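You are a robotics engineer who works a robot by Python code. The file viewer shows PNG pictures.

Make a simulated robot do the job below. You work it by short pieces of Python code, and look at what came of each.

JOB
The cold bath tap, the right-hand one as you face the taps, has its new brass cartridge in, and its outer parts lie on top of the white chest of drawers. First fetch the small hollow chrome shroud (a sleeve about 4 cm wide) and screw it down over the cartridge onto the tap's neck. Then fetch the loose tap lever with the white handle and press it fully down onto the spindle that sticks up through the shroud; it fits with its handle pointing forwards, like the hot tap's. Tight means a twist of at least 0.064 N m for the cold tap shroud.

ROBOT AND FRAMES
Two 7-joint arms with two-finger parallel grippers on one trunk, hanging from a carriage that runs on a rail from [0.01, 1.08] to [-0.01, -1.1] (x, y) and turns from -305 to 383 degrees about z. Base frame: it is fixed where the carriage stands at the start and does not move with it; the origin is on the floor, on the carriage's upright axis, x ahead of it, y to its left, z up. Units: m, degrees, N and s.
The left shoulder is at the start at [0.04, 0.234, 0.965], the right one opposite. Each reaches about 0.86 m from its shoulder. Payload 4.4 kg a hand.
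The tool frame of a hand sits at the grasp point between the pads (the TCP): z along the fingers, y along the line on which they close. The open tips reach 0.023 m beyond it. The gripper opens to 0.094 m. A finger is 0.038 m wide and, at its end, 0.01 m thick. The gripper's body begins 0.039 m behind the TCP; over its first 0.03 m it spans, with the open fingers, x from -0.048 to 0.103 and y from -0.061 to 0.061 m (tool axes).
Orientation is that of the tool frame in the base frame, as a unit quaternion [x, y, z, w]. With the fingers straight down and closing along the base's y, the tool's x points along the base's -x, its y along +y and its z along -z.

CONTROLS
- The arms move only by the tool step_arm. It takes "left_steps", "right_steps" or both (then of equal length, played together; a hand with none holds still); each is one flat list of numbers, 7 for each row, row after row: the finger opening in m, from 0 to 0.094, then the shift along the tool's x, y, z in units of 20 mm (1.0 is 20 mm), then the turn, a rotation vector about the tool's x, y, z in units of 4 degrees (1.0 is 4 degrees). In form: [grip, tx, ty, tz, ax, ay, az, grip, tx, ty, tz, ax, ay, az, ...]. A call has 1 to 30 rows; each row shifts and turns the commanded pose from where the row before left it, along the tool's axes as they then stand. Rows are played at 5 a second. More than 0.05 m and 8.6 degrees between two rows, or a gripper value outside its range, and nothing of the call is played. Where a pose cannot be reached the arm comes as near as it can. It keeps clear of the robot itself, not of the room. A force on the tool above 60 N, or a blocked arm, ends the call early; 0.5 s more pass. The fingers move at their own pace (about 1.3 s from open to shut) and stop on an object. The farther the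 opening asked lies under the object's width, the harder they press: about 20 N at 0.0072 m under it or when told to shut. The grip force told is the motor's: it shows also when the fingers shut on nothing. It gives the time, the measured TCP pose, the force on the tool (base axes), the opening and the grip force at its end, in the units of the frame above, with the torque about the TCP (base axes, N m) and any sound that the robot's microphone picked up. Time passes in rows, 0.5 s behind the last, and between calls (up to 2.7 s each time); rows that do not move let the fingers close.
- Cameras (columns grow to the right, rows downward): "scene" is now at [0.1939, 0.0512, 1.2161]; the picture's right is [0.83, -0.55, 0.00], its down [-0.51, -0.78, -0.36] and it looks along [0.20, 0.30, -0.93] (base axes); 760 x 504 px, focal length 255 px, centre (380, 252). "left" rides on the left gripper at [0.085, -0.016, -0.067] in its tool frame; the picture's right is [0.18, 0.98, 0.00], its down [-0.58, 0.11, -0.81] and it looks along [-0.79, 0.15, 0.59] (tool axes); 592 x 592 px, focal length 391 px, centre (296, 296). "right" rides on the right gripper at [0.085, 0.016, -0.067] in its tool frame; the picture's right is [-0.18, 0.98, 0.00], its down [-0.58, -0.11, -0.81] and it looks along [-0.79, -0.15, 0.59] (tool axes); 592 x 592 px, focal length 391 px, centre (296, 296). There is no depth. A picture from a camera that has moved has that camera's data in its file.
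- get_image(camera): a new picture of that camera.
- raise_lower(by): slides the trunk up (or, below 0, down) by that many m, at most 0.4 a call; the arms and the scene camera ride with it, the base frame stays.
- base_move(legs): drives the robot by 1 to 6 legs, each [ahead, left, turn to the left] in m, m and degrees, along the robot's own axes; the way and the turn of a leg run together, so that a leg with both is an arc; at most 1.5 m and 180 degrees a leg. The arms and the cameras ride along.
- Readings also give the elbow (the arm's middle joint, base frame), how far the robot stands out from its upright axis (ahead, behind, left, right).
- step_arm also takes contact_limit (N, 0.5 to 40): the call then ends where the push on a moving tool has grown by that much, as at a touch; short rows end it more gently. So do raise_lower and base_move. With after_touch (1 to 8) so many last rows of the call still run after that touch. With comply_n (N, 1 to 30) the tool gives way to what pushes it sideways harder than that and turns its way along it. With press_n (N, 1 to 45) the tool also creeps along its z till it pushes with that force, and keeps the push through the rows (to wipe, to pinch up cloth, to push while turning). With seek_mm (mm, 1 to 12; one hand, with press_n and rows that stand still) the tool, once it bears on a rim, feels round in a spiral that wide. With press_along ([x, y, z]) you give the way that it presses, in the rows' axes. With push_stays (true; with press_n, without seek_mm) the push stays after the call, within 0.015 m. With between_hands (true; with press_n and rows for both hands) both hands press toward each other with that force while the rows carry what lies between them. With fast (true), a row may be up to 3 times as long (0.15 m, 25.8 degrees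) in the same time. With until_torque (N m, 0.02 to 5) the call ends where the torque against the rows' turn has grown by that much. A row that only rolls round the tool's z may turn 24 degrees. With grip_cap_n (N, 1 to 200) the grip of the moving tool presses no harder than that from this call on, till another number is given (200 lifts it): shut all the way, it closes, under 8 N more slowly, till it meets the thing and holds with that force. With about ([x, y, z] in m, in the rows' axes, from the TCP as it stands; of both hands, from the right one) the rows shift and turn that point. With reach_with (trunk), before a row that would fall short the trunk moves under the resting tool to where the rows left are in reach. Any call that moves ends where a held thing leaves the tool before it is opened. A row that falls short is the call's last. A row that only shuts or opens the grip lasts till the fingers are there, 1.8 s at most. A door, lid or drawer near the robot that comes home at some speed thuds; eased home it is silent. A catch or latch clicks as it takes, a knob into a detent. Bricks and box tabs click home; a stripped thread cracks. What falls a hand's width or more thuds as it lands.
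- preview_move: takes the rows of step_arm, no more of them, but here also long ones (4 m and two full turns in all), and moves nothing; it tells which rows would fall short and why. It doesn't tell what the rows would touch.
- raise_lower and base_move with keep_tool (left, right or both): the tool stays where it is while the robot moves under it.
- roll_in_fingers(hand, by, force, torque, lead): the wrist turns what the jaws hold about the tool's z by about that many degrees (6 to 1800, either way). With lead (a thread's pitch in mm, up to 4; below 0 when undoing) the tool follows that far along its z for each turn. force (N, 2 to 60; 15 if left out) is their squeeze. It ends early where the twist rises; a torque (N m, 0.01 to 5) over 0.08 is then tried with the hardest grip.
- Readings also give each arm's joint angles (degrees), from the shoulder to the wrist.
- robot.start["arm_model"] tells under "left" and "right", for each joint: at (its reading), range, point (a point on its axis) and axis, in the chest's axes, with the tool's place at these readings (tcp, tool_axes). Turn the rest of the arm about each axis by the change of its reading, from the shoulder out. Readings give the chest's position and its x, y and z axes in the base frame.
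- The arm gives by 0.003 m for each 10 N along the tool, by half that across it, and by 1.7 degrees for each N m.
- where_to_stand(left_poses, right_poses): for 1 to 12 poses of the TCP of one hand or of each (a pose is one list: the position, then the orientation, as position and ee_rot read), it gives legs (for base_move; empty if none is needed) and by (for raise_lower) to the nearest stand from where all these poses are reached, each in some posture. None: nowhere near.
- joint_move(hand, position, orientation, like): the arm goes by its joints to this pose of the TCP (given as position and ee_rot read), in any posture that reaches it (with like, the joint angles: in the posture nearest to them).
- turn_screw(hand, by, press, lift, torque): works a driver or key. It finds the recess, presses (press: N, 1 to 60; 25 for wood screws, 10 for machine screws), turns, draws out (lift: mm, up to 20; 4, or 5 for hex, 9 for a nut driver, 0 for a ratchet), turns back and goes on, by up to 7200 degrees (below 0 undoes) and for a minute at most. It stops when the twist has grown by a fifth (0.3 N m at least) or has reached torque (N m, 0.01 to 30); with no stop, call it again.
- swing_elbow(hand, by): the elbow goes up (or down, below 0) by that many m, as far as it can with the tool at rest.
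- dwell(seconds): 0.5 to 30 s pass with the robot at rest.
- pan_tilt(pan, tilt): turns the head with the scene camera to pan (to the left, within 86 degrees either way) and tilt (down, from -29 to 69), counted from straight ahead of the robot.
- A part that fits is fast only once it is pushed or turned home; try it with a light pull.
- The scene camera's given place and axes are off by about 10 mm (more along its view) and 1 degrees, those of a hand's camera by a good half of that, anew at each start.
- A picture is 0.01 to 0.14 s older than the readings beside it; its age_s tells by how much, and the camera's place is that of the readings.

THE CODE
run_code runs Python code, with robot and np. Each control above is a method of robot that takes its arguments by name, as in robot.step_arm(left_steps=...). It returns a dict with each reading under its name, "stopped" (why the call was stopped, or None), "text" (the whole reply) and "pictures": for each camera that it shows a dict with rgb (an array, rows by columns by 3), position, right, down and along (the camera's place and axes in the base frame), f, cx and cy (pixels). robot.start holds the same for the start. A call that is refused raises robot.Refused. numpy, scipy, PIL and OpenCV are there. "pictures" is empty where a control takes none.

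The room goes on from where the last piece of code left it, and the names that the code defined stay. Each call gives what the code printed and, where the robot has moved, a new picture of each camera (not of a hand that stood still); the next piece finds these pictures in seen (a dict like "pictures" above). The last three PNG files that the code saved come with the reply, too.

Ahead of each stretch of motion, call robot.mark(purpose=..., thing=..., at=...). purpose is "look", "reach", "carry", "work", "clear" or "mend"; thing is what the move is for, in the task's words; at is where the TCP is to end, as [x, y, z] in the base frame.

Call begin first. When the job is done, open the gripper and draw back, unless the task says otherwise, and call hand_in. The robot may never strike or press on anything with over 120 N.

Request:
begin()

```text
The code runs in /workdir/runs/start0.
time_s: 0.0
left_position: [0.594, 0.1864, 1.103]
left_ee_rot: [-0.001, 1.0, 0.0, -0.001]
left_force: [-0.5, -0.4, 0.1]
left_wrist_torque: [-0.02, 0.04, 0.01]
left_gripper_width: 0.0942
left_grasp_force: 0.1
left_joint angles: [115.4, 24.5, -83.6, 62.6, 104.0, -115.2, 42.7]
left_elbow: [0.3577, 0.3656, 1.1194]
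right_position: [0.5525, -0.2832, 1.1434]
right_ee_rot: [-0.001, 1.0, 0.0, 0.0]
right_force: [-0.2, -0.3, 0.2]
right_wrist_torque: [0.0, -0.03, -0.01]
right_gripper_width: 0.094
right_grasp_force: 0.0
right_joint angles: [126.8, 35.6, -96.3, 67.6, -67.2, 115.2, -144.6]
right_elbow: [0.2969, -0.4267, 1.1537]
trunk travel left (down, up): [-0.262, 0.508]
robot x, y, heading: [-0.0002, 0.0009, 0.0]
stands out: [0.648, 0.094, 0.436, 0.5]
chest position: [0.0001, -0.0001, 0.9655]
chest axes: [[1.0, 0.0, 0.0], [0.0, 1.0, 0.0], [0.0, 0.0, 1.0]]
head pan, tilt: [56.5, 68.8]
at 0 s; pictures: scene, right, left
```

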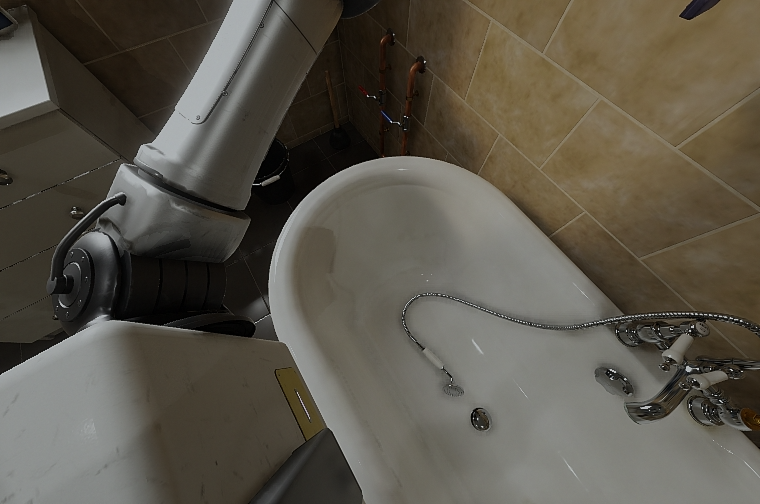

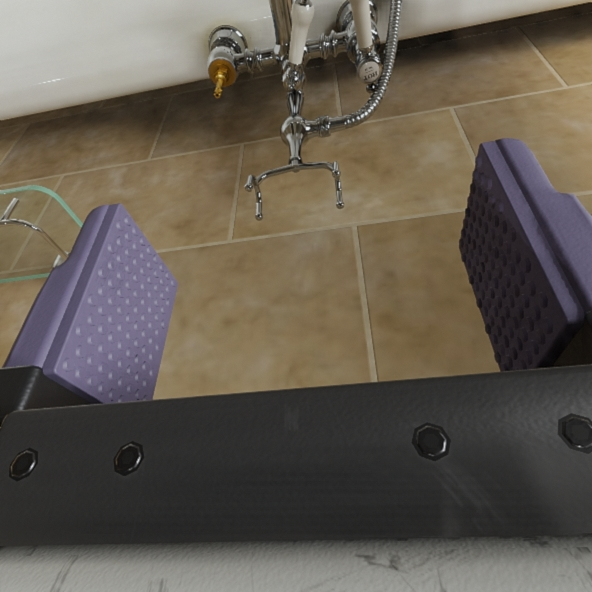

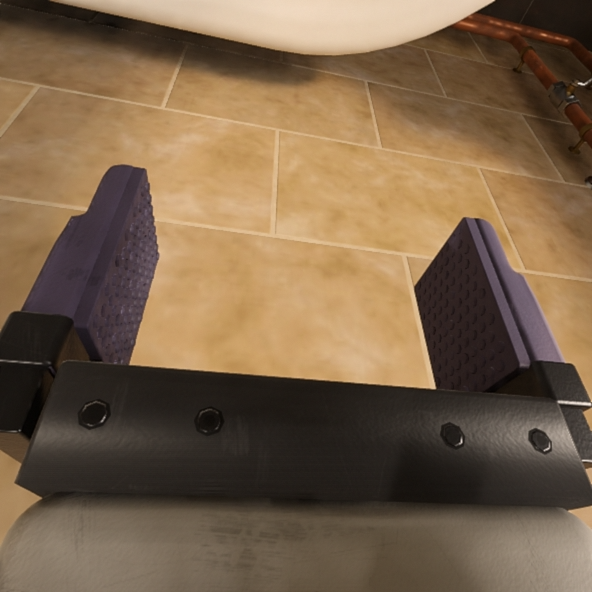

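```python
import json
s=robot.start
for k,v in s.items():
    if k not in('pictures','text'): print(k, v)
for c,p in s['pictures'].items():
    print(c,{k:v for k,v in p.items() if k!='rgb'})
print([m for m in dir(robot) if not m.startswith('_')])
```

```text
stopped None
time_s 0.0
left_position [0.594, 0.1864, 1.103]
left_ee_rot [-0.001, 1.0, 0.0, -0.001]
left_force [-0.5, -0.4, 0.1]
left_wrist_torque [-0.02, 0.04, 0.01]
left_gripper_width 0.0942
left_grasp_force 0.1
left_joint angles [115.4, 24.5, -83.6, 62.6, 104.0, -115.2, 42.7]
left_elbow [0.3577, 0.3656, 1.1194]
right_position [0.5525, -0.2832, 1.1434]
right_ee_rot [-0.001, 1.0, 0.0, 0.0]
right_force [-0.2, -0.3, 0.2]
right_wrist_torque [0.0, -0.03, -0.01]
right_gripper_width 0.094
right_grasp_force 0.0
right_joint angles [126.8, 35.6, -96.3, 67.6, -67.2, 115.2, -144.6]
right_elbow [0.2969, -0.4267, 1.1537]
trunk travel left (down, up) [-0.262, 0.508]
robot x, y, heading [-0.0002, 0.0009, 0.0]
stands out [0.648, 0.094, 0.436, 0.5]
chest position [0.0001, -0.0001, 0.9655]
chest axes [[1.0, 0.0, 0.0], [0.0, 1.0, 0.0], [0.0, 0.0, 1.0]]
head pan, tilt [56.5, 68.8]
arm_model {'left': {'at': [115.39, 24.45, -83.62, 62.62, 104.05, -115.17, 42.72], 'range': [[-66.0, 170.0], [-23.0, 147.0], [-147.0, 147.0], [2.0, 144.0], [-164.0, 164.0], [-115.0, 115.0], [-172.0, 172.0]], 'point': [[0.04, 0.1614, 0.0], [0.04, 0.2344, 0.0], [0.1324, 0.2809, 0.0439], [0.3581, 0.3611, 0.1549], [0.4456, 0.3217, 0.206], [0.593, 0.186, 0.3001], [0.593, 0.186, 0.2451]], 'axis': [[0.0, -1.0, 0.0], [-0.4288, 0.0, 0.9034], [-0.8224, -0.4139, -0.3903], [0.4677, -0.1012, -0.8781], [-0.6658, 0.613, -0.4253], [-0.6775, -0.7356, 0.0004], [0.0003, 0.0003, 1.0]], 'slides': [False, False, False, False, False, False, False], 'tcp': [0.593, 0.186, 0.1381], 'tool_axes':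 [[-1.0, -0.0013, 0.0003], [-0.0013, 1.0, -0.0003], [-0.0003, -0.0003, -1.0]]}, 'right': {'at': [126.82, 35.63, -96.31, 67.56, -67.16, 115.16, -144.6], 'range': [[-66.0, 170.0], [-23.0, 147.0], [-147.0, 147.0], [2.0, 144.0], [-164.0, 164.0], [-115.0, 115.0], [-172.0, 172.0]], 'point': [[0.04, -0.1614, 0.0], [0.04, -0.2343, 0.0], [0.1131, -0.2998, 0.0547], [0.3002, -0.4272, 0.1905], [0.3895, -0.3991, 0.2458], [0.5528, -0.2831, 0.34], [0.5528, -0.2831, 0.285]], 'axis': [[0.0, -1.0, 0.0], [0.5993, 0.0, -0.8005], [0.6507, -0.5825, 0.4871], [-0.5444, 0.0894, 0.834], [0.7377, 0.5243, 0.4254], [-0.5793, 0.8151, 0.0], [0.0002, 0.0001, -1.0]], 'slides': [False, False, False, False, False, False, False], 'tcp': [0.5529, -0.283, 0.178], 'tool_axes': [[-1.0, 0.0, -0.0002], [0.0, 1.0, 0.0001], [0.0002, 0.0001, -1.0]]}}
scene {'position': array([0.1939, 0.0512, 1.2161]), 'right': array([ 0.834 , -0.5518,  0.    ]), 'down': array([-0.5143, -0.7773, -0.3624]), 'along': array([ 0.2   ,  0.3022, -0.932 ]), 'f': 254.7, 'cx': 380.0, 'cy': 252.0, 'age_s': 0.043}
right {'position': array([ 0.4698, -0.2665,  1.2094]), 'right': array([ 1.840e-01,  9.829e-01, -5.000e-04]), 'down': array([ 0.5811, -0.1084,  0.8066]), 'along': array([ 0.7928, -0.1487, -0.5911]), 'f': 391.3, 'cx': 296.0, 'cy': 296.0, 'age_s': 0.05}
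left {'position': array([0.5099, 0.1714, 1.1693]), 'right': array([-0.1862,  0.9825, -0.0014]), 'down': array([0.5819, 0.1114, 0.8056]), 'along': array([ 0.7917,  0.1492, -0.5924]), 'f': 391.3, 'cx': 296.0, 'cy': 296.0, 'age_s': 0.034}
['Refused', 'start']
at 0 s; pictures: none, as the robot has not moved
```

```python
from PIL import Image, ImageDraw
from scipy.spatial.transform import Rotation as Rot
import cv2
def ray(p,u,v):
    d=np.array(p['along'])+(u-p['cx'])/p['f']*np.array(p['right'])+(v-p['cy'])/p['f']*np.array(p['down'])
    return np.array(p['position']), d/np.linalg.norm(d)
def atz(p,u,v,z):
    o,d=ray(p,u,v); return o+d*(z-o[2])/d[2]
def proj(p,X):
    r=np.array(X)-p['position']; z=r@p['along']
    return np.array([p['cx']+p['f']*(r@p['right'])/z, p['cy']+p['f']*(r@p['down'])/z])
def tri(obs):
    A=np.zeros((3,3));b=np.zeros(3)
    for p,u,v in obs:
        o,d=ray(p,u,v);M=np.eye(3)-np.outer(d,d);A+=M;b+=M@o
    X=np.linalg.solve(A,b)
    return X,[np.round(proj(p,X)-[u,v],1) for p,u,v in obs]
def crop(p,box,name,sc=4,gamma=1.0,grid=20):
    im=p['rgb'] if isinstance(p,dict) else p
    x0,y0,x1,y1=box
    a=im[y0:y1,x0:x1].astype(np.float32)/255
    a=(np.clip(a,0,1)**gamma*255).astype(np.uint8)
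    I=Image.fromarray(a).resize(((x1-x0)*sc,(y1-y0)*sc),Image.BICUBIC)
    D=ImageDraw.Draw(I)
    if grid:
        for x in range((x0//grid+1)*grid,x1,grid):
            X=(x-x0+0.5)*sc; D.line([(X,0),(X,8)],fill=(255,255,0)); D.text((X+2,8),str(x),fill=(255,255,0))
        for y in range((y0//grid+1)*grid,y1,grid):
            Y=(y-y0+0.5)*sc; D.line([(0,Y),(8,Y)],fill=(255,255,0)); D.text((10,Y-5),str(y),fill=(255,255,0))
    I.save(name); return I
def show(r,keys=None):
    for k,v in r.items():
        if k in('pictures','text','arm_model'): continue
        if keys is None or any(q in k for q in keys): print(k,v)
def pic(c):
    return robot.get_image(camera=c)['pictures'][c]
P={}
P['s0']=s['pictures']['scene'];P['r0']=s['pictures']['right'];P['l0']=s['pictures']['left']
robot.mark(purpose="look",thing="cold bath tap",at=[0.5525,-0.2832,1.1434])
r=robot.pan_tilt(pan=-35,tilt=42)
P['s1']=pic('scene')
print({k:v for k,v in P['s1'].items() if k!='rgb'})
crop(P['s1'],(0,0,760,504),'a.png',2,0.7,50)
crop(P['s1'],(280,160,480,330),'b.png',6,0.7,20)
robot.mark(purpose="look",thing="white chest of drawers",at=[0.5525,-0.2832,1.1434])
r=robot.pan_tilt(pan=86,tilt=25)
P['s2']=pic('scene')
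crop(P['s2'],(0,0,760,504),'c.png',2,0.7,50)
print({k:v for k,v in P['s2'].items() if k!='rgb'})
```

```text
{'position': array([ 0.2378, -0.0543,  1.2533]), 'right': array([-0.5723, -0.82  ,  0.    ]), 'down': array([-0.5487,  0.383 , -0.7431]), 'along': array([ 0.6094, -0.4253, -0.6691]), 'f': 254.7, 'cx': 380.0, 'cy': 252.0, 'age_s': 0.03}
{'position': array([0.1674, 0.1055, 1.2831]), 'right': array([ 0.9976, -0.0695,  0.    ]), 'down': array([-0.0295, -0.423 , -0.9057]), 'along': array([ 0.0629,  0.9035, -0.424 ]), 'f': 254.7, 'cx': 380.0, 'cy': 252.0, 'age_s': 0.033}
at 4 s; pictures: scene, a.png, b.png, c.png
```

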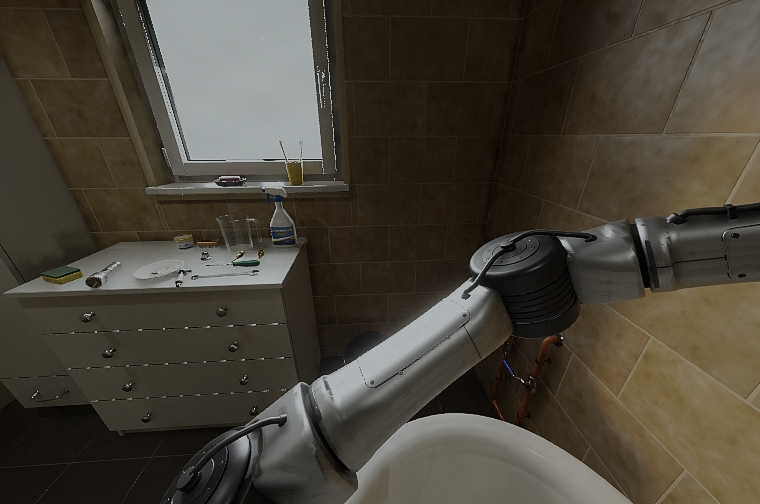

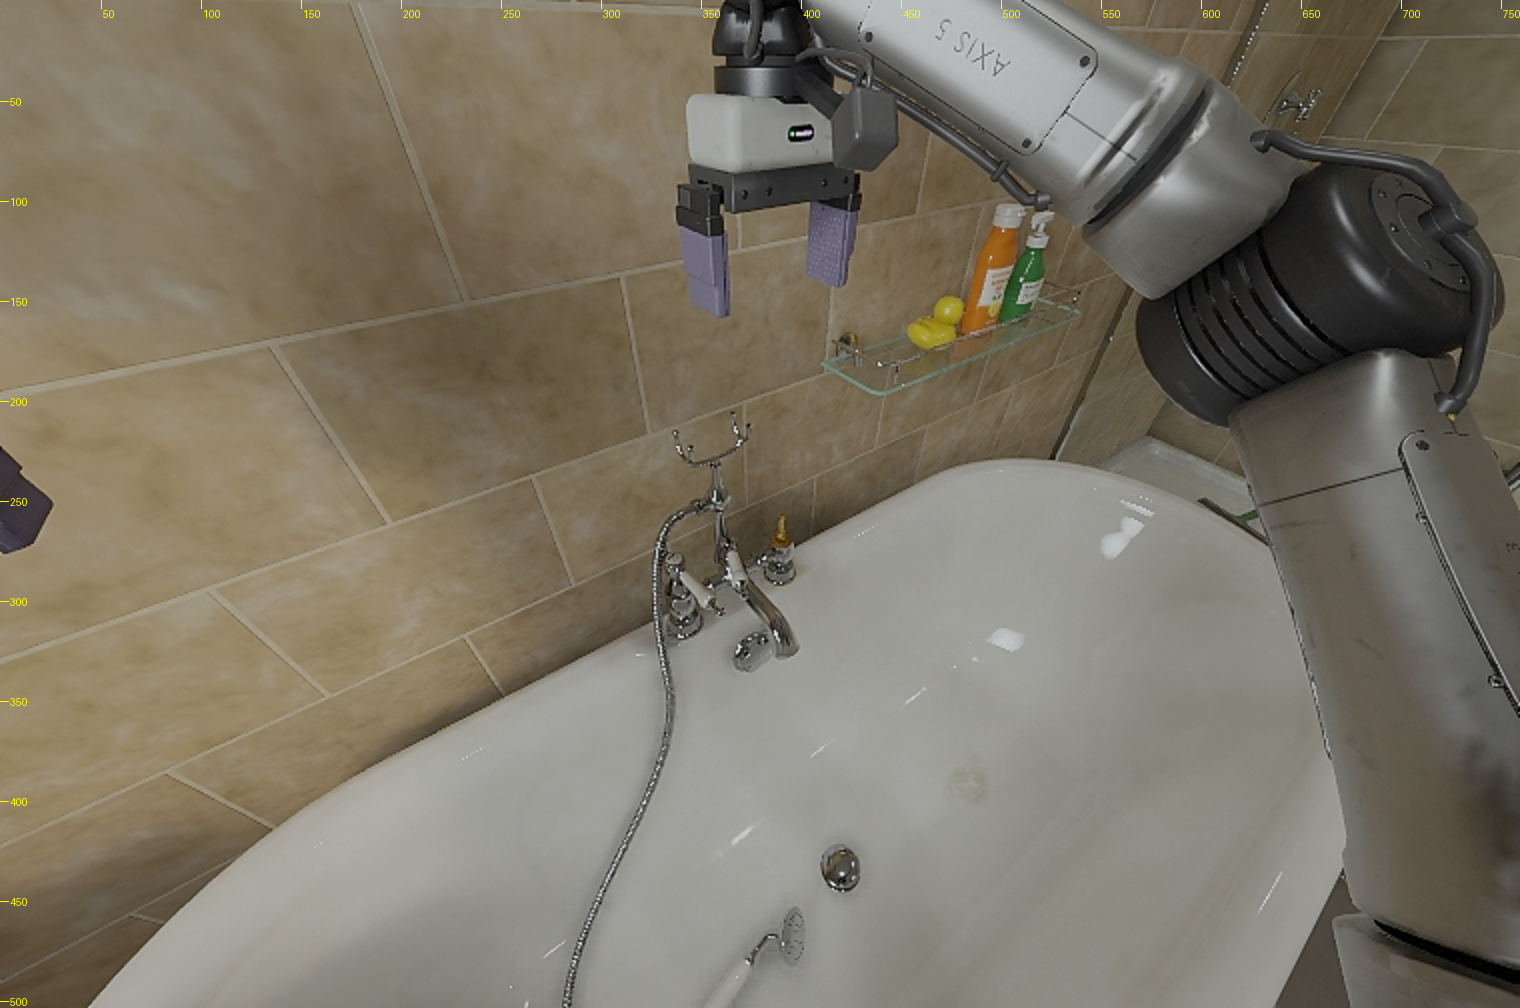

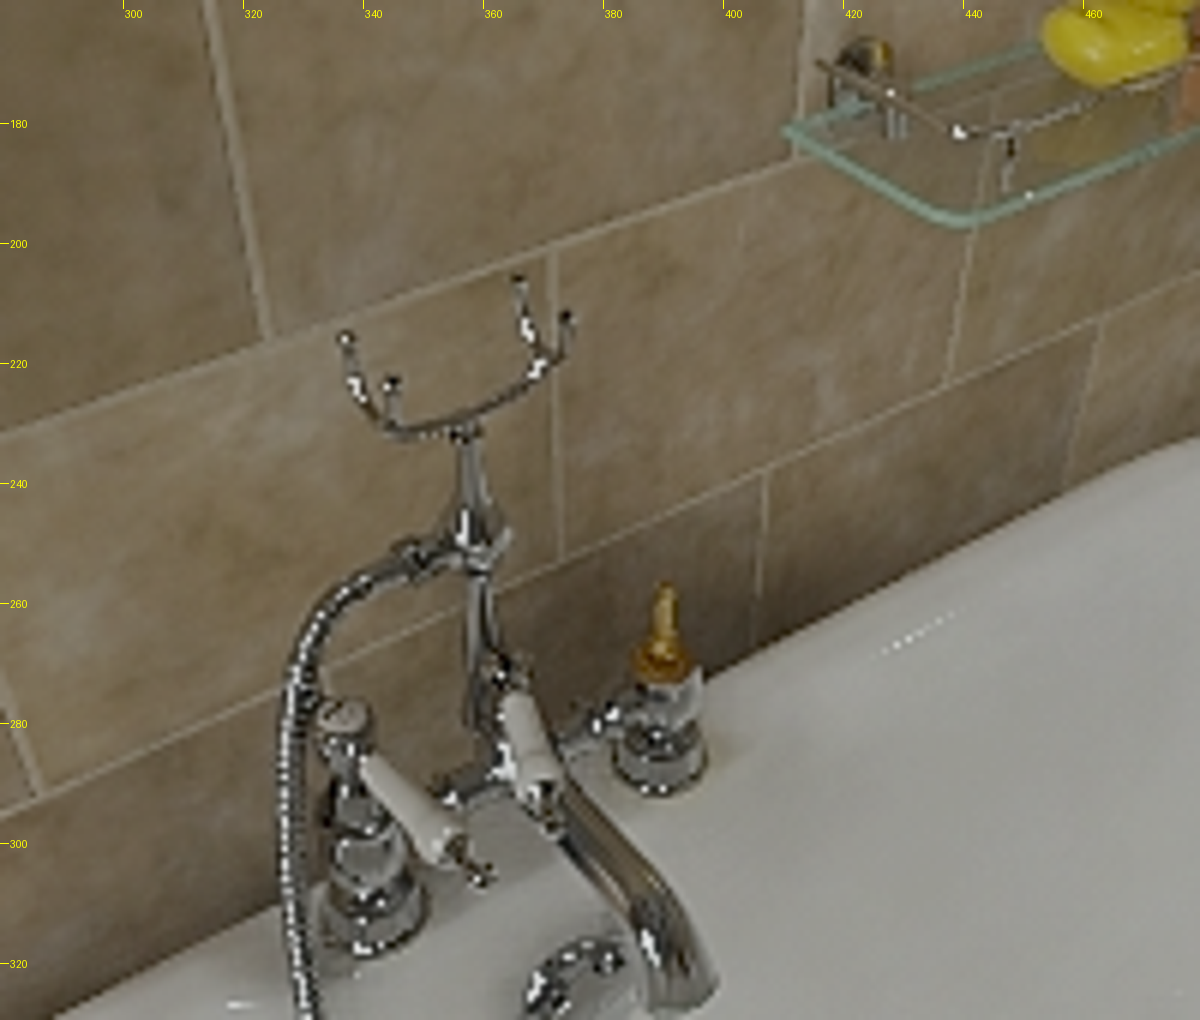

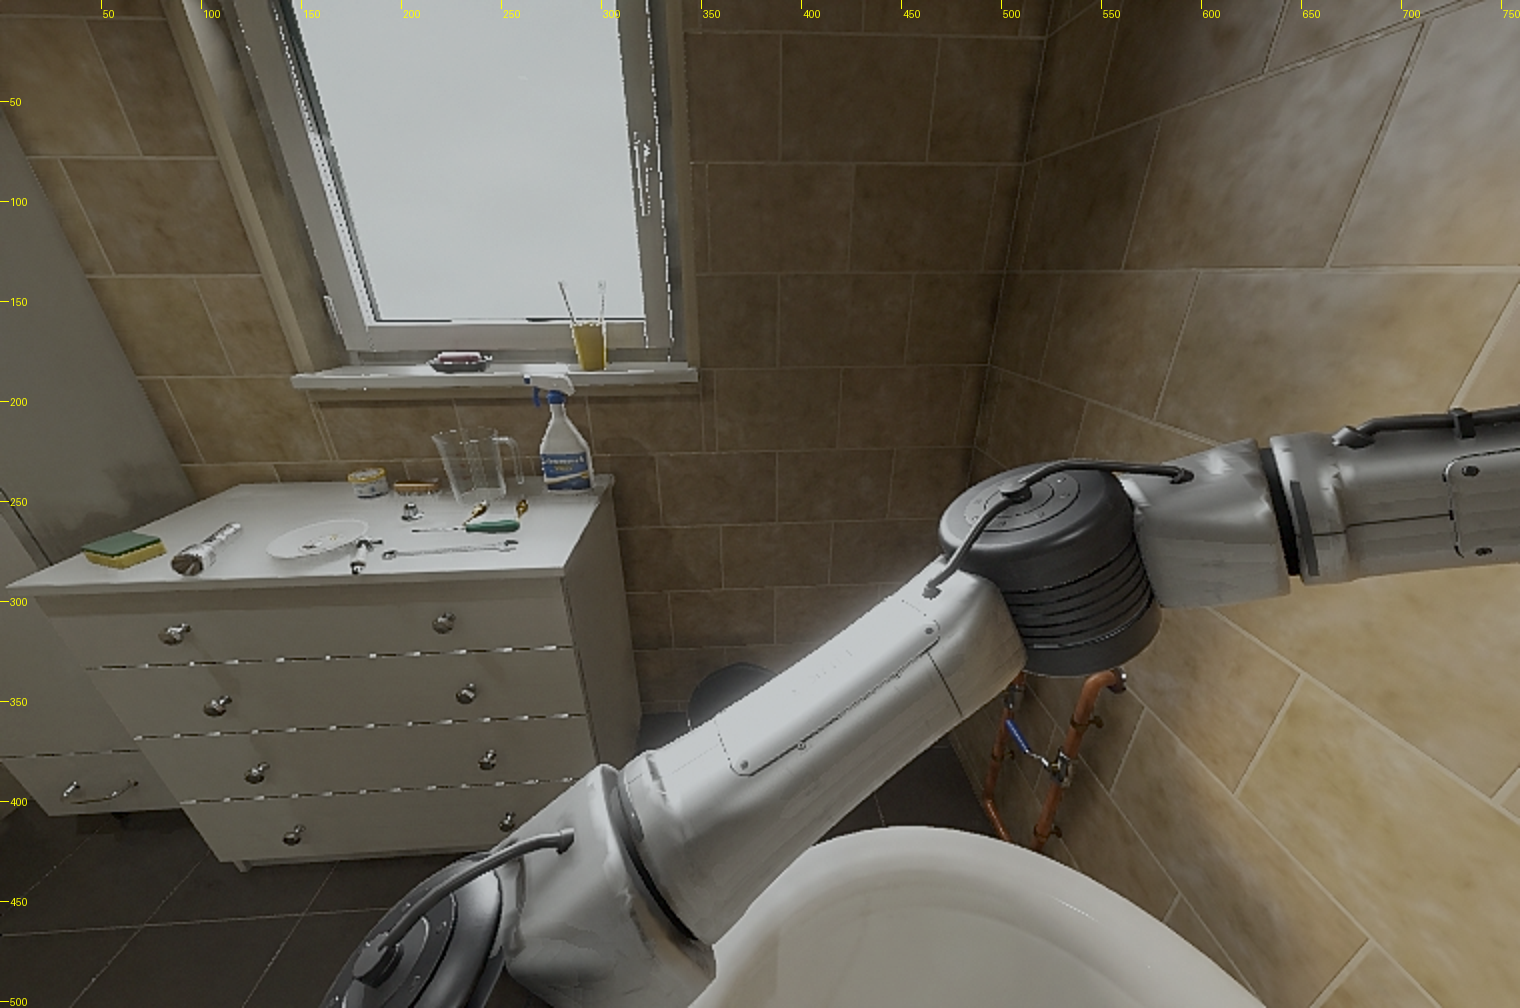

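```python
crop(P['s2'],(120,205,310,300),'a.png',8,0.8,10)
crop(P['r0'],(180,0,420,230),'b.png',5,0.7,20)
crop(P['s0'],(0,0,160,160),'c.png',6,0.7,20)
print(tri([(P['s0'],57,108),(P['s2'],281,285)]))
print(tri([(P['s1'],390,257),(P['r0'],218,96)]))
for uv in [(122,434),(300,418),(322,357)]:
    print(uv,atz(P['s2'],*uv,0))
for z in (0.75,0.8,0.85):
    print(z,[np.round(atz(P['s2'],*uv,z),3) for uv in [(281,285),(306,238),(3,293),(205,258),(181,277)]])
```

```text
(array([-0.13776646,  0.90631765,  0.78629424]), [array([ 1.3, -1.4]), array([-1.2,  0.5])])
(array([ 0.69788724, -0.41183089,  0.70866981]), [array([-0.5, -0.1]), array([-1. , -0.7])])
(122, 434) [-0.99294881  0.9100127   0.        ]
(300, 418) [-0.1737367   0.92731224  0.        ]
(322, 357) [-0.11650938  1.3042324   0.        ]
0.75 [array([-0.156,  0.968,  0.75 ]), array([-0.154,  1.454,  0.75 ]), array([-1.16 ,  0.983,  0.75 ]), array([-0.579,  1.232,  0.75 ]), array([-0.58 ,  1.058,  0.75 ])]
0.8 [array([-0.126,  0.887,  0.8  ]), array([-0.123,  1.328,  0.8  ]), array([-1.035,  0.901,  0.8  ]), array([-0.509,  1.127,  0.8  ]), array([-0.51 ,  0.969,  0.8  ])]
0.85 [array([-0.096,  0.806,  0.85 ]), array([-0.093,  1.201,  0.85 ]), array([-0.911,  0.819,  0.85 ]), array([-0.439,  1.021,  0.85 ]), array([-0.44 ,  0.879,  0.85 ])]
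at 4 s; pictures: a.png, b.png, c.png
```

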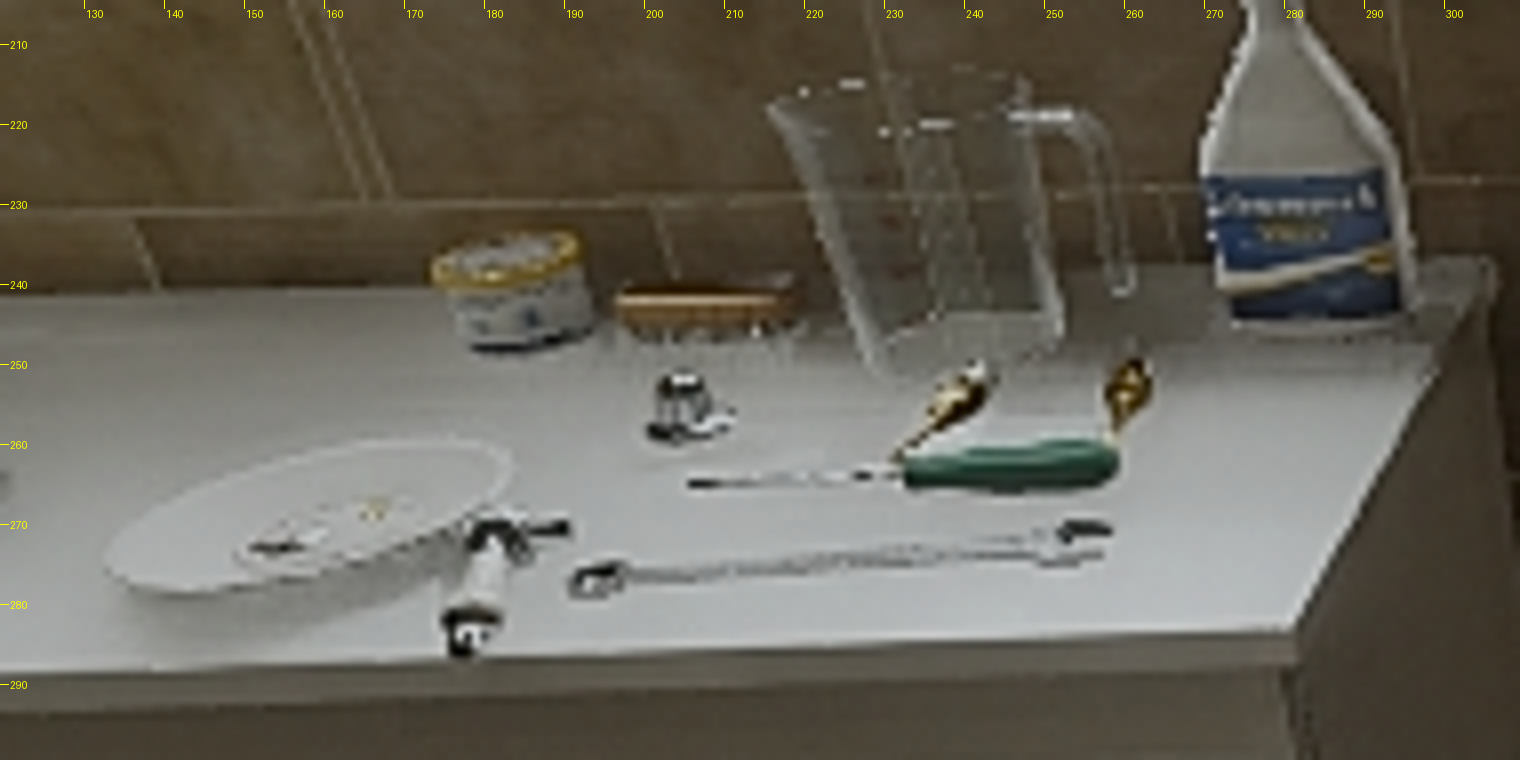

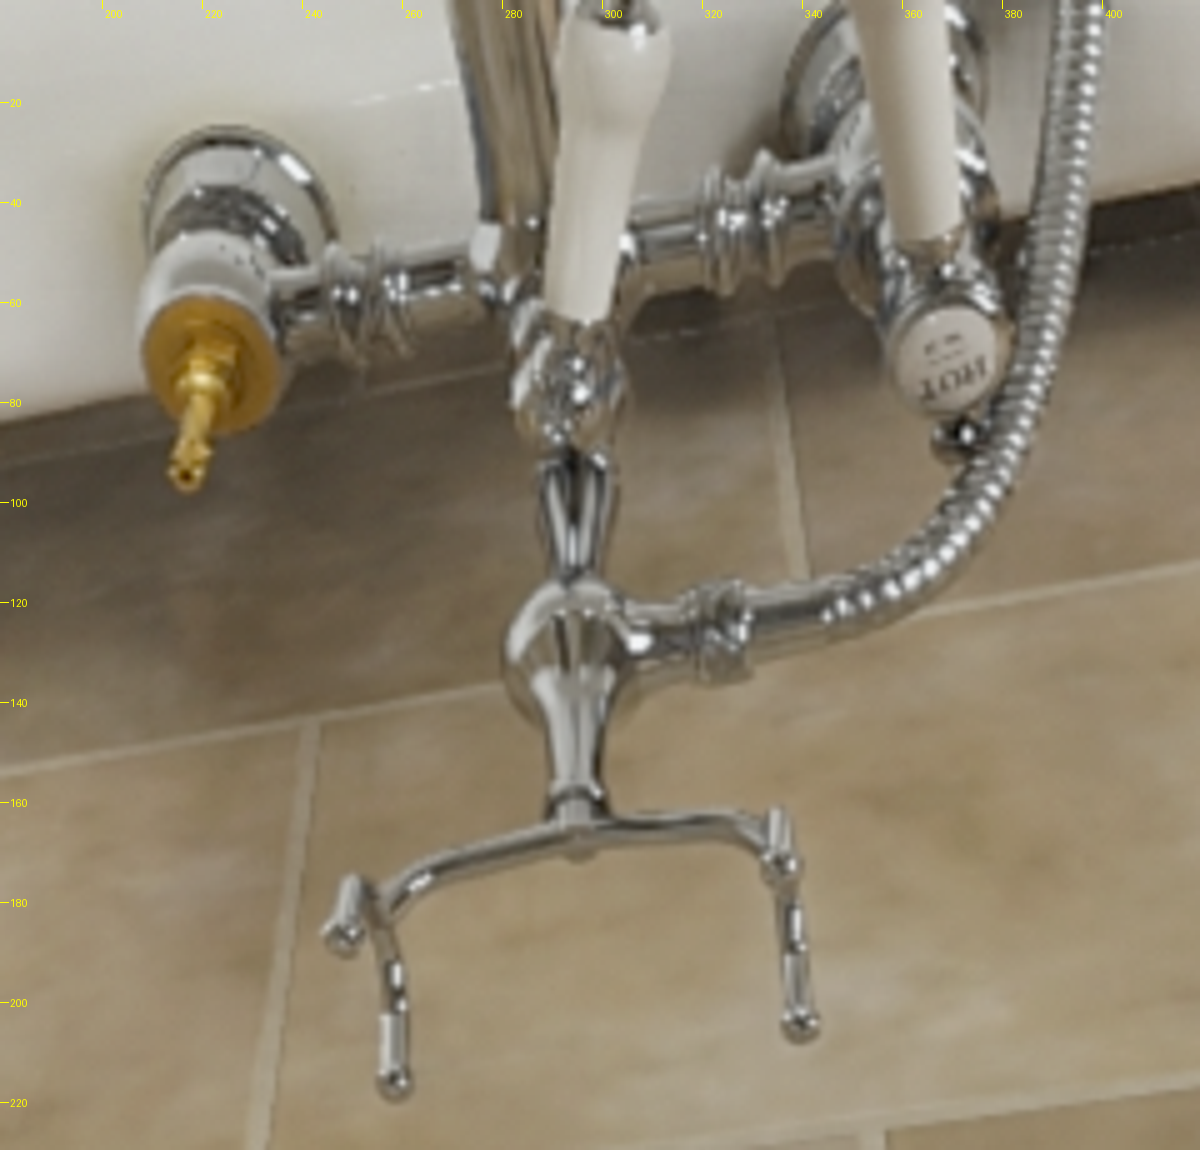

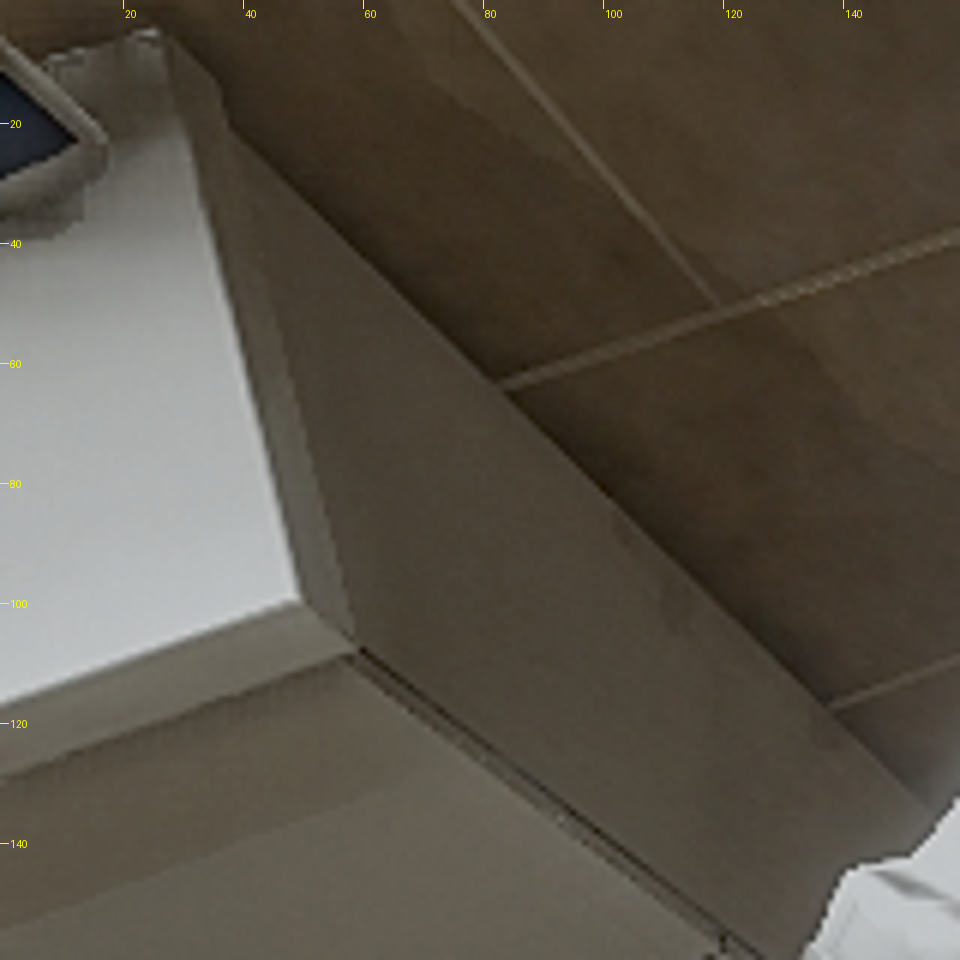

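```python
s1,r0,s0=P['s1'],P['r0'],P['s0']
pts={'spindle':[(390.3,257),(216.5,94)],
'prongRfront':[(373.6,212),(248,186.5)],
'prongRback':[(365.7,206),(258.3,215.5)],
'prongLfront':[(344.7,223.5),(335.5,172.3)],
'prongLback':[(337,216),(339.6,204)],
'riser top':[(357,231.5),(295,166)],
'ball':[(358.5,250),(294,130)],
'hotcap':[(336.6,278.5),(368.5,71)],
'coldflange':[(390,269.5),(221.5,72)],
'coldbase':[(389.5,286),(227,43)],
'divhub':[(363.5,272),(293,77)],
'walltile':[(372.5,253),(341,121)],
}
for k,(a,b) in pts.items():
    X,e=tri([(s1,*a),(r0,*b)]);print(k,np.round(X,4),e)
for nm,a,b in [('t1',(407,238),(241,144)),('t2',(372,253),(341,121)),('t3',(371.5,200),(232,238)),('t4',(324,216),(355,224))]:
    print(nm,tri([(s1,*a),(r0,*b)]))
crop(P['s0'],(590,290,760,450),'a.png',7,0.7,10)
crop(P['s1'],(320,0,470,170),'b.png',6,0.7,10)
```

```text
spindle [ 0.6947 -0.4116  0.7111] [array([-0.2, -0. ]), array([-0.4, -0.3])]
prongRfront [ 0.7077 -0.3609  0.8885] [array([-0.3, -0.1]), array([-0.7, -0.6])]
prongRback [ 0.7483 -0.3618  0.886 ] [array([-0.5, -0.3]), array([-1.1, -1. ])]
prongLfront [ 0.7046 -0.2733  0.8904] [array([-0.7, -0.4]), array([-1.3, -1.4])]
prongLback [ 0.744  -0.2731  0.8907] [array([-0.6, -0.4]), array([-1.1, -1.3])]
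riser top [ 0.7324 -0.3193  0.8289] [array([-1. , -0.5]), array([-2. , -1.9])]
ball [ 0.7294 -0.3192  0.7625] [array([-0.6, -0.2]), array([-1.1, -1. ])]
hotcap [ 0.6903 -0.2243  0.7349] [array([-0.4, -0.2]), array([-0.8, -0.8])]
coldflange [ 0.692  -0.4102  0.6583] [array([-0.2, -0. ]), array([-0.3, -0.2])]
coldbase [ 0.6869 -0.4081  0.5824] [array([0.1, 0. ]), array([0.4, 0.2])]
divhub [ 0.6965 -0.3136  0.701 ] [array([-0.2, -0.1]), array([-0.5, -0.4])]
walltile [ 0.6331 -0.2766  0.87  ] [array([-11.4,  -8.4]), array([-21.1, -34.7])]
t1 (array([ 0.63133163, -0.37090991,  0.87376144]), [array([-13.1,  -8.4]), array([-28.2, -37.4])])
t2 (array([ 0.63452453, -0.27651558,  0.8685879 ]), [array([-11.2,  -8.3]), array([-20.8, -33.9])])
t3 (array([ 0.79315837, -0.40888472,  0.86726091]), [array([-0.7, -0.4]), array([-1.5, -1.2])])
t4 (array([ 0.79747863, -0.2586676 ,  0.86711397]), [array([-0.7, -0.5]), array([-1.1, -1.5])])
at 4 s; pictures: a.png, b.png
```

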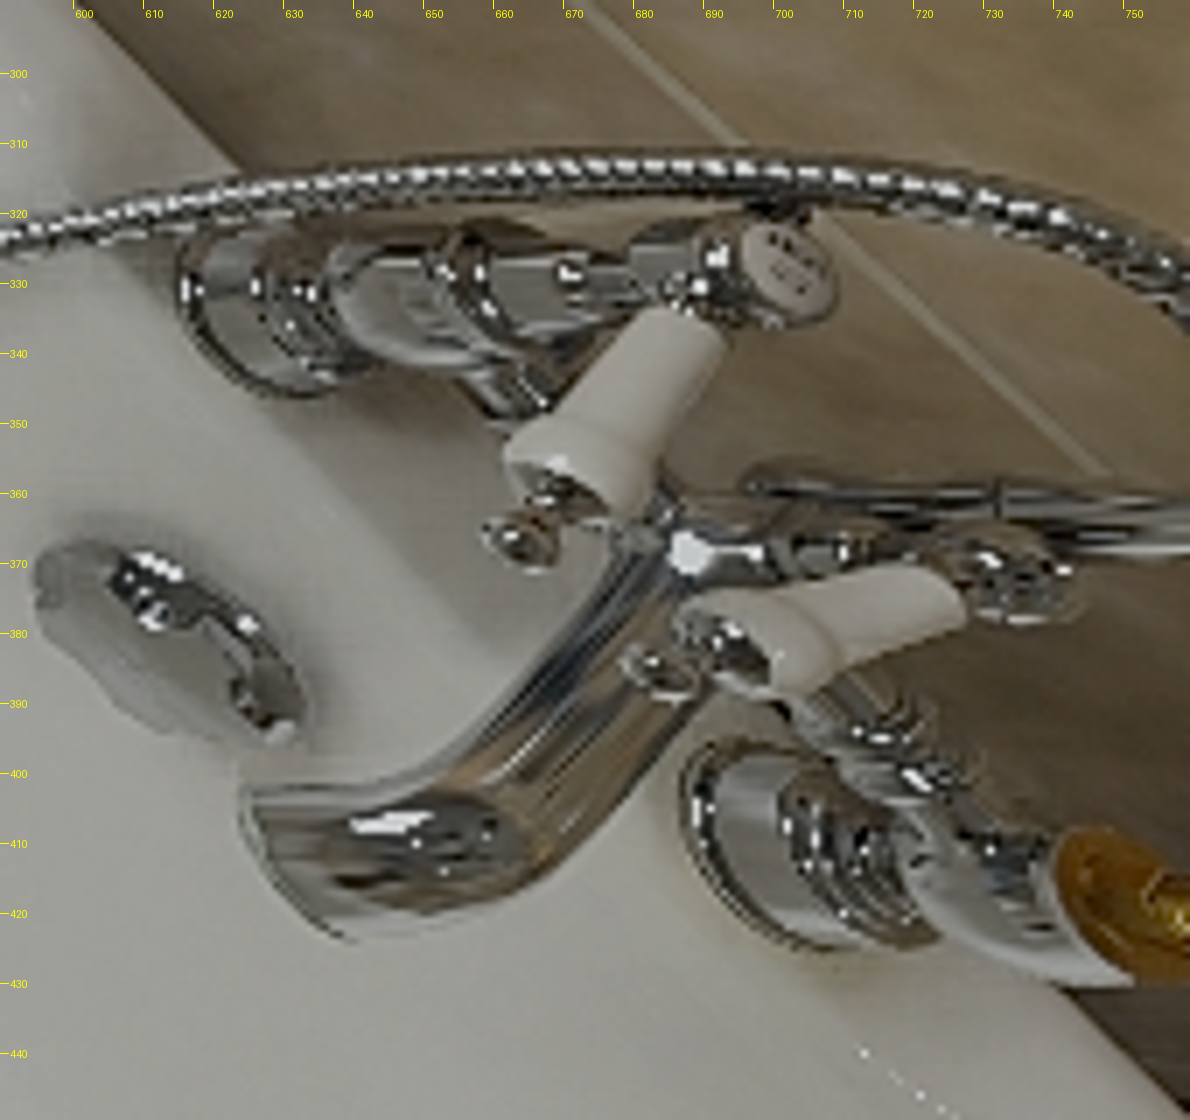

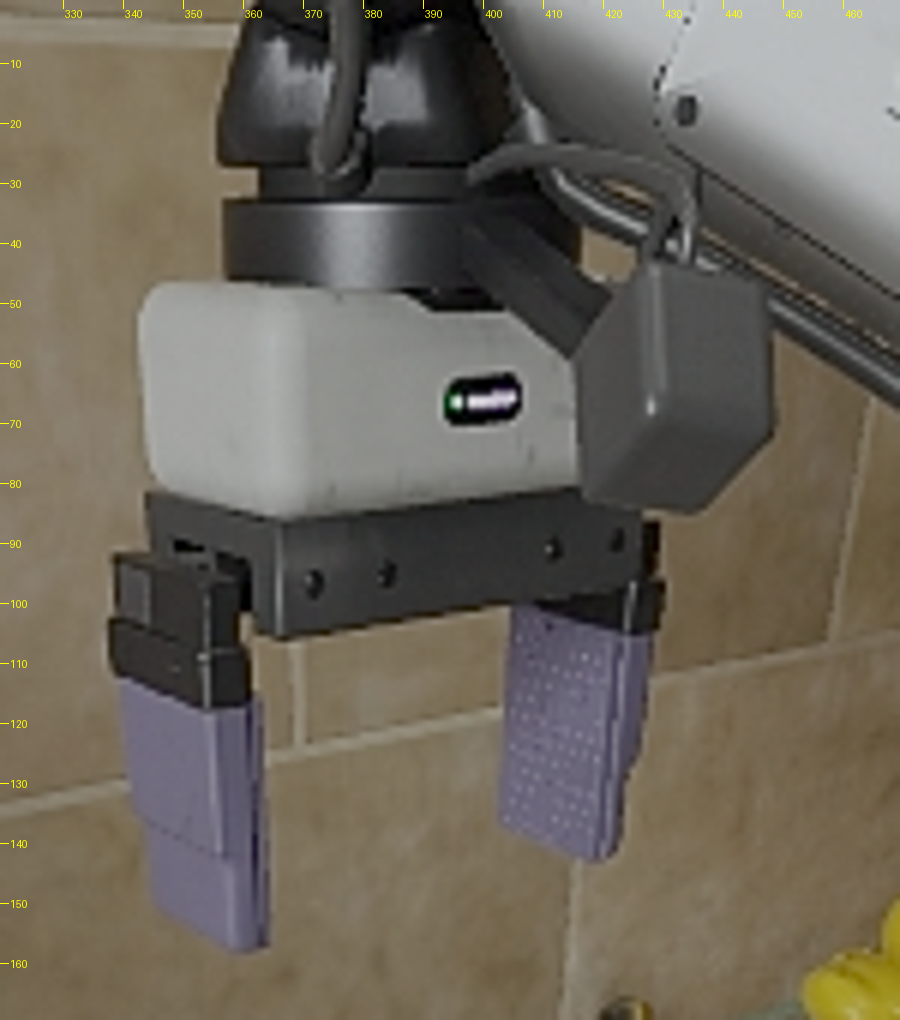

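```python
def leg_to(cur,y,head):
    x=y*0.01/1.09
    h=np.radians(cur[2]);th=np.radians(head-cur[2])
    d=np.array([x-cur[0],y-cur[1]]);d=np.array([[np.cos(h),np.sin(h)],[-np.sin(h),np.cos(h)]])@d
    if abs(th)>1e-4:
        V=np.array([[np.sin(th),-(1-np.cos(th))],[1-np.cos(th),np.sin(th)]])/th
        d=np.linalg.solve(V,d)
    return [float(d[0]),float(d[1]),float(head-cur[2])]
robot.mark(purpose="reach",thing="chrome shroud",at=[-0.33,1.14,1.26])
r=robot.raise_lower(by=0.12)
lg=leg_to(r['robot x, y, heading'],0.61,150);print(lg)
r=robot.base_move(legs=[lg]);print(r['text'])
r=robot.pan_tilt(pan=-12,tilt=48)
P['s3']=pic('scene')
crop(P['s3'],(0,0,760,504),'a.png',2,0.7,50)
```

```text
[0.7993430675075486, 0.20605120155310797, 150.0]
time_s: 13.1
left_position: [-0.5998, 0.7651, 1.2235]
left_ee_rot: [0.965, -0.262, 0.0, 0.0]
left_force: [-0.4, 0.9, 0.2]
left_wrist_torque: [-0.02, -0.01, 0.0]
left_gripper_width: 0.0942
left_grasp_force: 0.2
left_joint angles: [115.4, 24.4, -83.5, 62.5, 104.0, -115.3, 42.7]
left_elbow: [-0.4863, 0.4956, 1.2397]
right_position: [-0.3278, 1.1478, 1.2632]
right_ee_rot: [0.965, -0.262, 0.0, 0.0]
right_force: [0.0, -0.2, -0.2]
right_wrist_torque: [-0.03, -0.01, 0.03]
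right_gripper_width: 0.094
right_grasp_force: 0.0
right_joint angles: [126.8, 35.6, -96.3, 67.5, -67.2, 115.2, -144.6]
right_elbow: [-0.0366, 1.1466, 1.2724]
trunk travel left (down, up): [-0.382, 0.388]
robot x, y, heading: [0.0039, 0.6238, 149.6]
stands out: [0.648, 0.094, 0.435, 0.5]
chest position: [0.0056, 0.6257, 1.085]
chest axes: [[-0.8625, 0.506, -0.0002], [-0.506, -0.8625, -0.0002], [-0.0002, -0.0001, 1.0]]
head pan, tilt: [86.0, 25.1]
cut short: leg 1
at 15 s; pictures: scene, right, left, a.png
```

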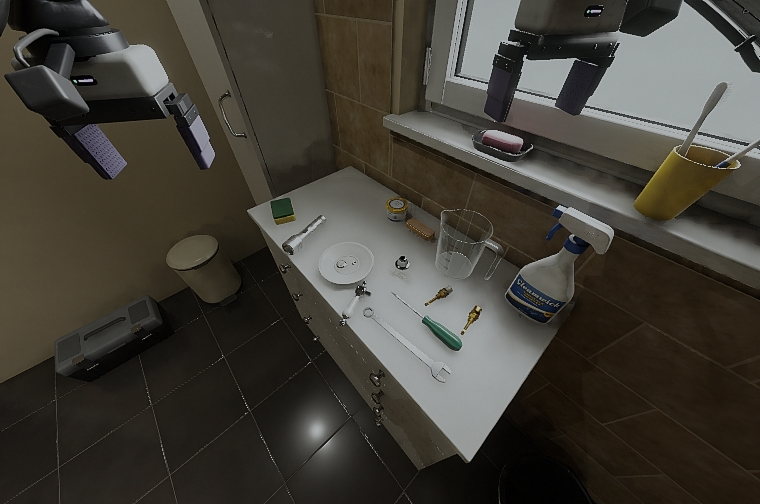

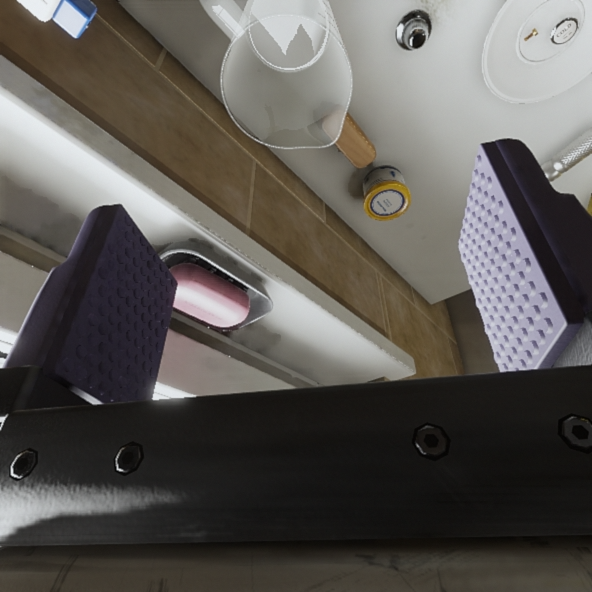

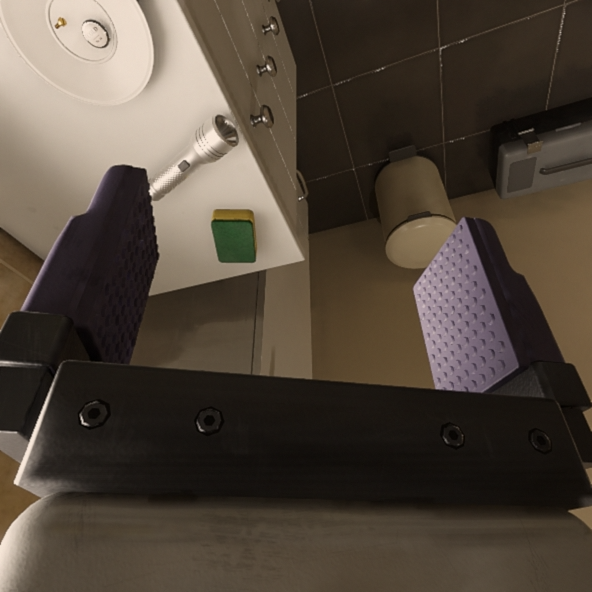

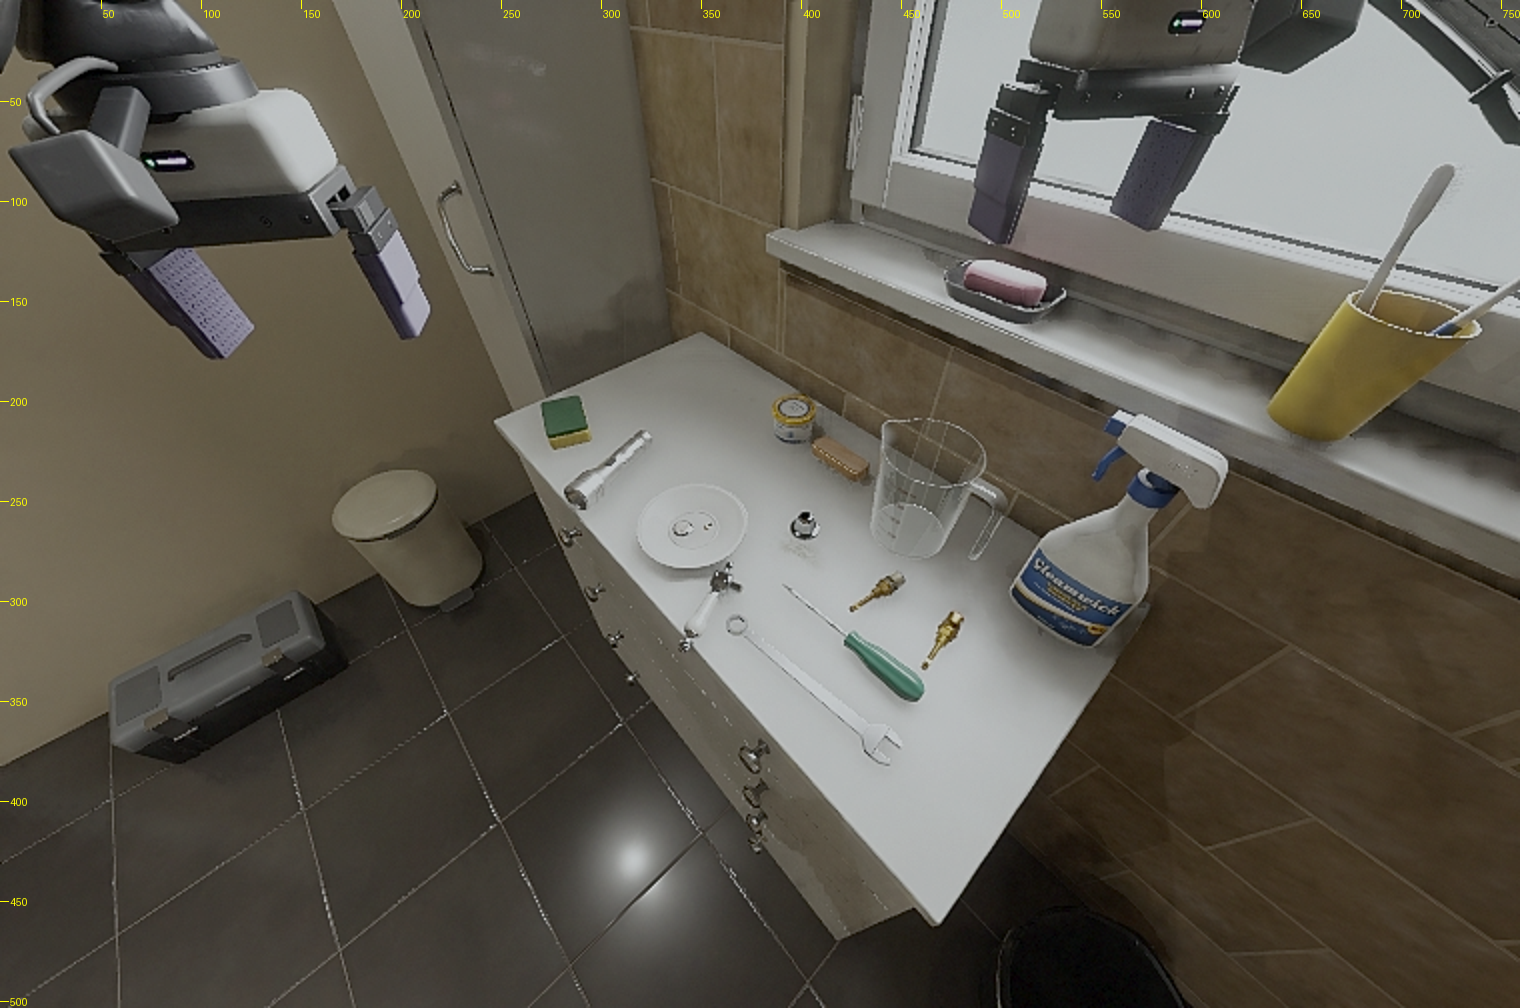

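```python
P['r3']=seen['right'];P['l3']=seen['left']
def avgpic(c,n=4):
    ps=[pic(c) for i in range(n)]
    p=dict(ps[-1]);p['rgb']=np.mean([q['rgb'].astype(np.float32) for q in ps],0).round().astype(np.uint8);return p
P['s3']=avgpic('scene')
crop(P['s3'],(315,235,425,335),'a.png',11,0.8,10)
crop(P['r3'],(380,0,592,110),'b.png',7,0.8,10)
s3,r3,l3,s2=P['s3'],P['r3'],P['l3'],P['s2']
print('cap',tri([(r3,564,31),(l3,95,34)]),tri([(r3,564,31),(l3,95,34),(s3,341,263.5)]))
print('screw',tri([(r3,534,32),(l3,62,21)]))
print('corner',tri([(l3,304,260),(s3,247,210.5),(s2,3,293)]))
print('corner2',tri([(r3,431,303),(s3,350,166),(s2,121,242)]))
print('corner3',tri([(s3,468,462),(s2,281,283)]))
print('shroud top',tri([(r3,417.5,36),(s3,402.5,257.5),(s2,204.5,252)]))
```

```text
cap (array([-0.5995782 ,  0.98554845,  0.82995574]), [array([-1. ,  6.2]), array([-0.3, -6.8])]) (array([-0.59896036,  0.9861367 ,  0.82659455]), [array([-2.9,  4.9]), array([-0.2, -8.5]), array([-0.8, -1.1])])
screw (array([-0.57984724,  1.01068408,  0.82688669]), [array([-0.7,  5.7]), array([-0.5, -6.5])])
corner (array([-1.0403185 ,  0.90411131,  0.79751674]), [array([ 1.9, -2.9]), array([ 0.5, -1.9]), array([-0. ,  0.2])])
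corner2 (array([-1.02562694,  1.3467721 ,  0.7997838 ]), [array([-1.9, -1.9]), array([-0.6, -0.2]), array([-0.8, -0.6])])
corner3 (array([-0.12006407,  0.88873675,  0.80966406]), [array([-3.2, -1.2]), array([ 1.4, -0.7])])
shroud top (array([-0.48904068,  1.11127629,  0.83747122]), [array([-0.5,  3.2]), array([-1.2,  1.4]), array([ 0.8, -0.6])])
at 15 s; pictures: a.png, b.png
```

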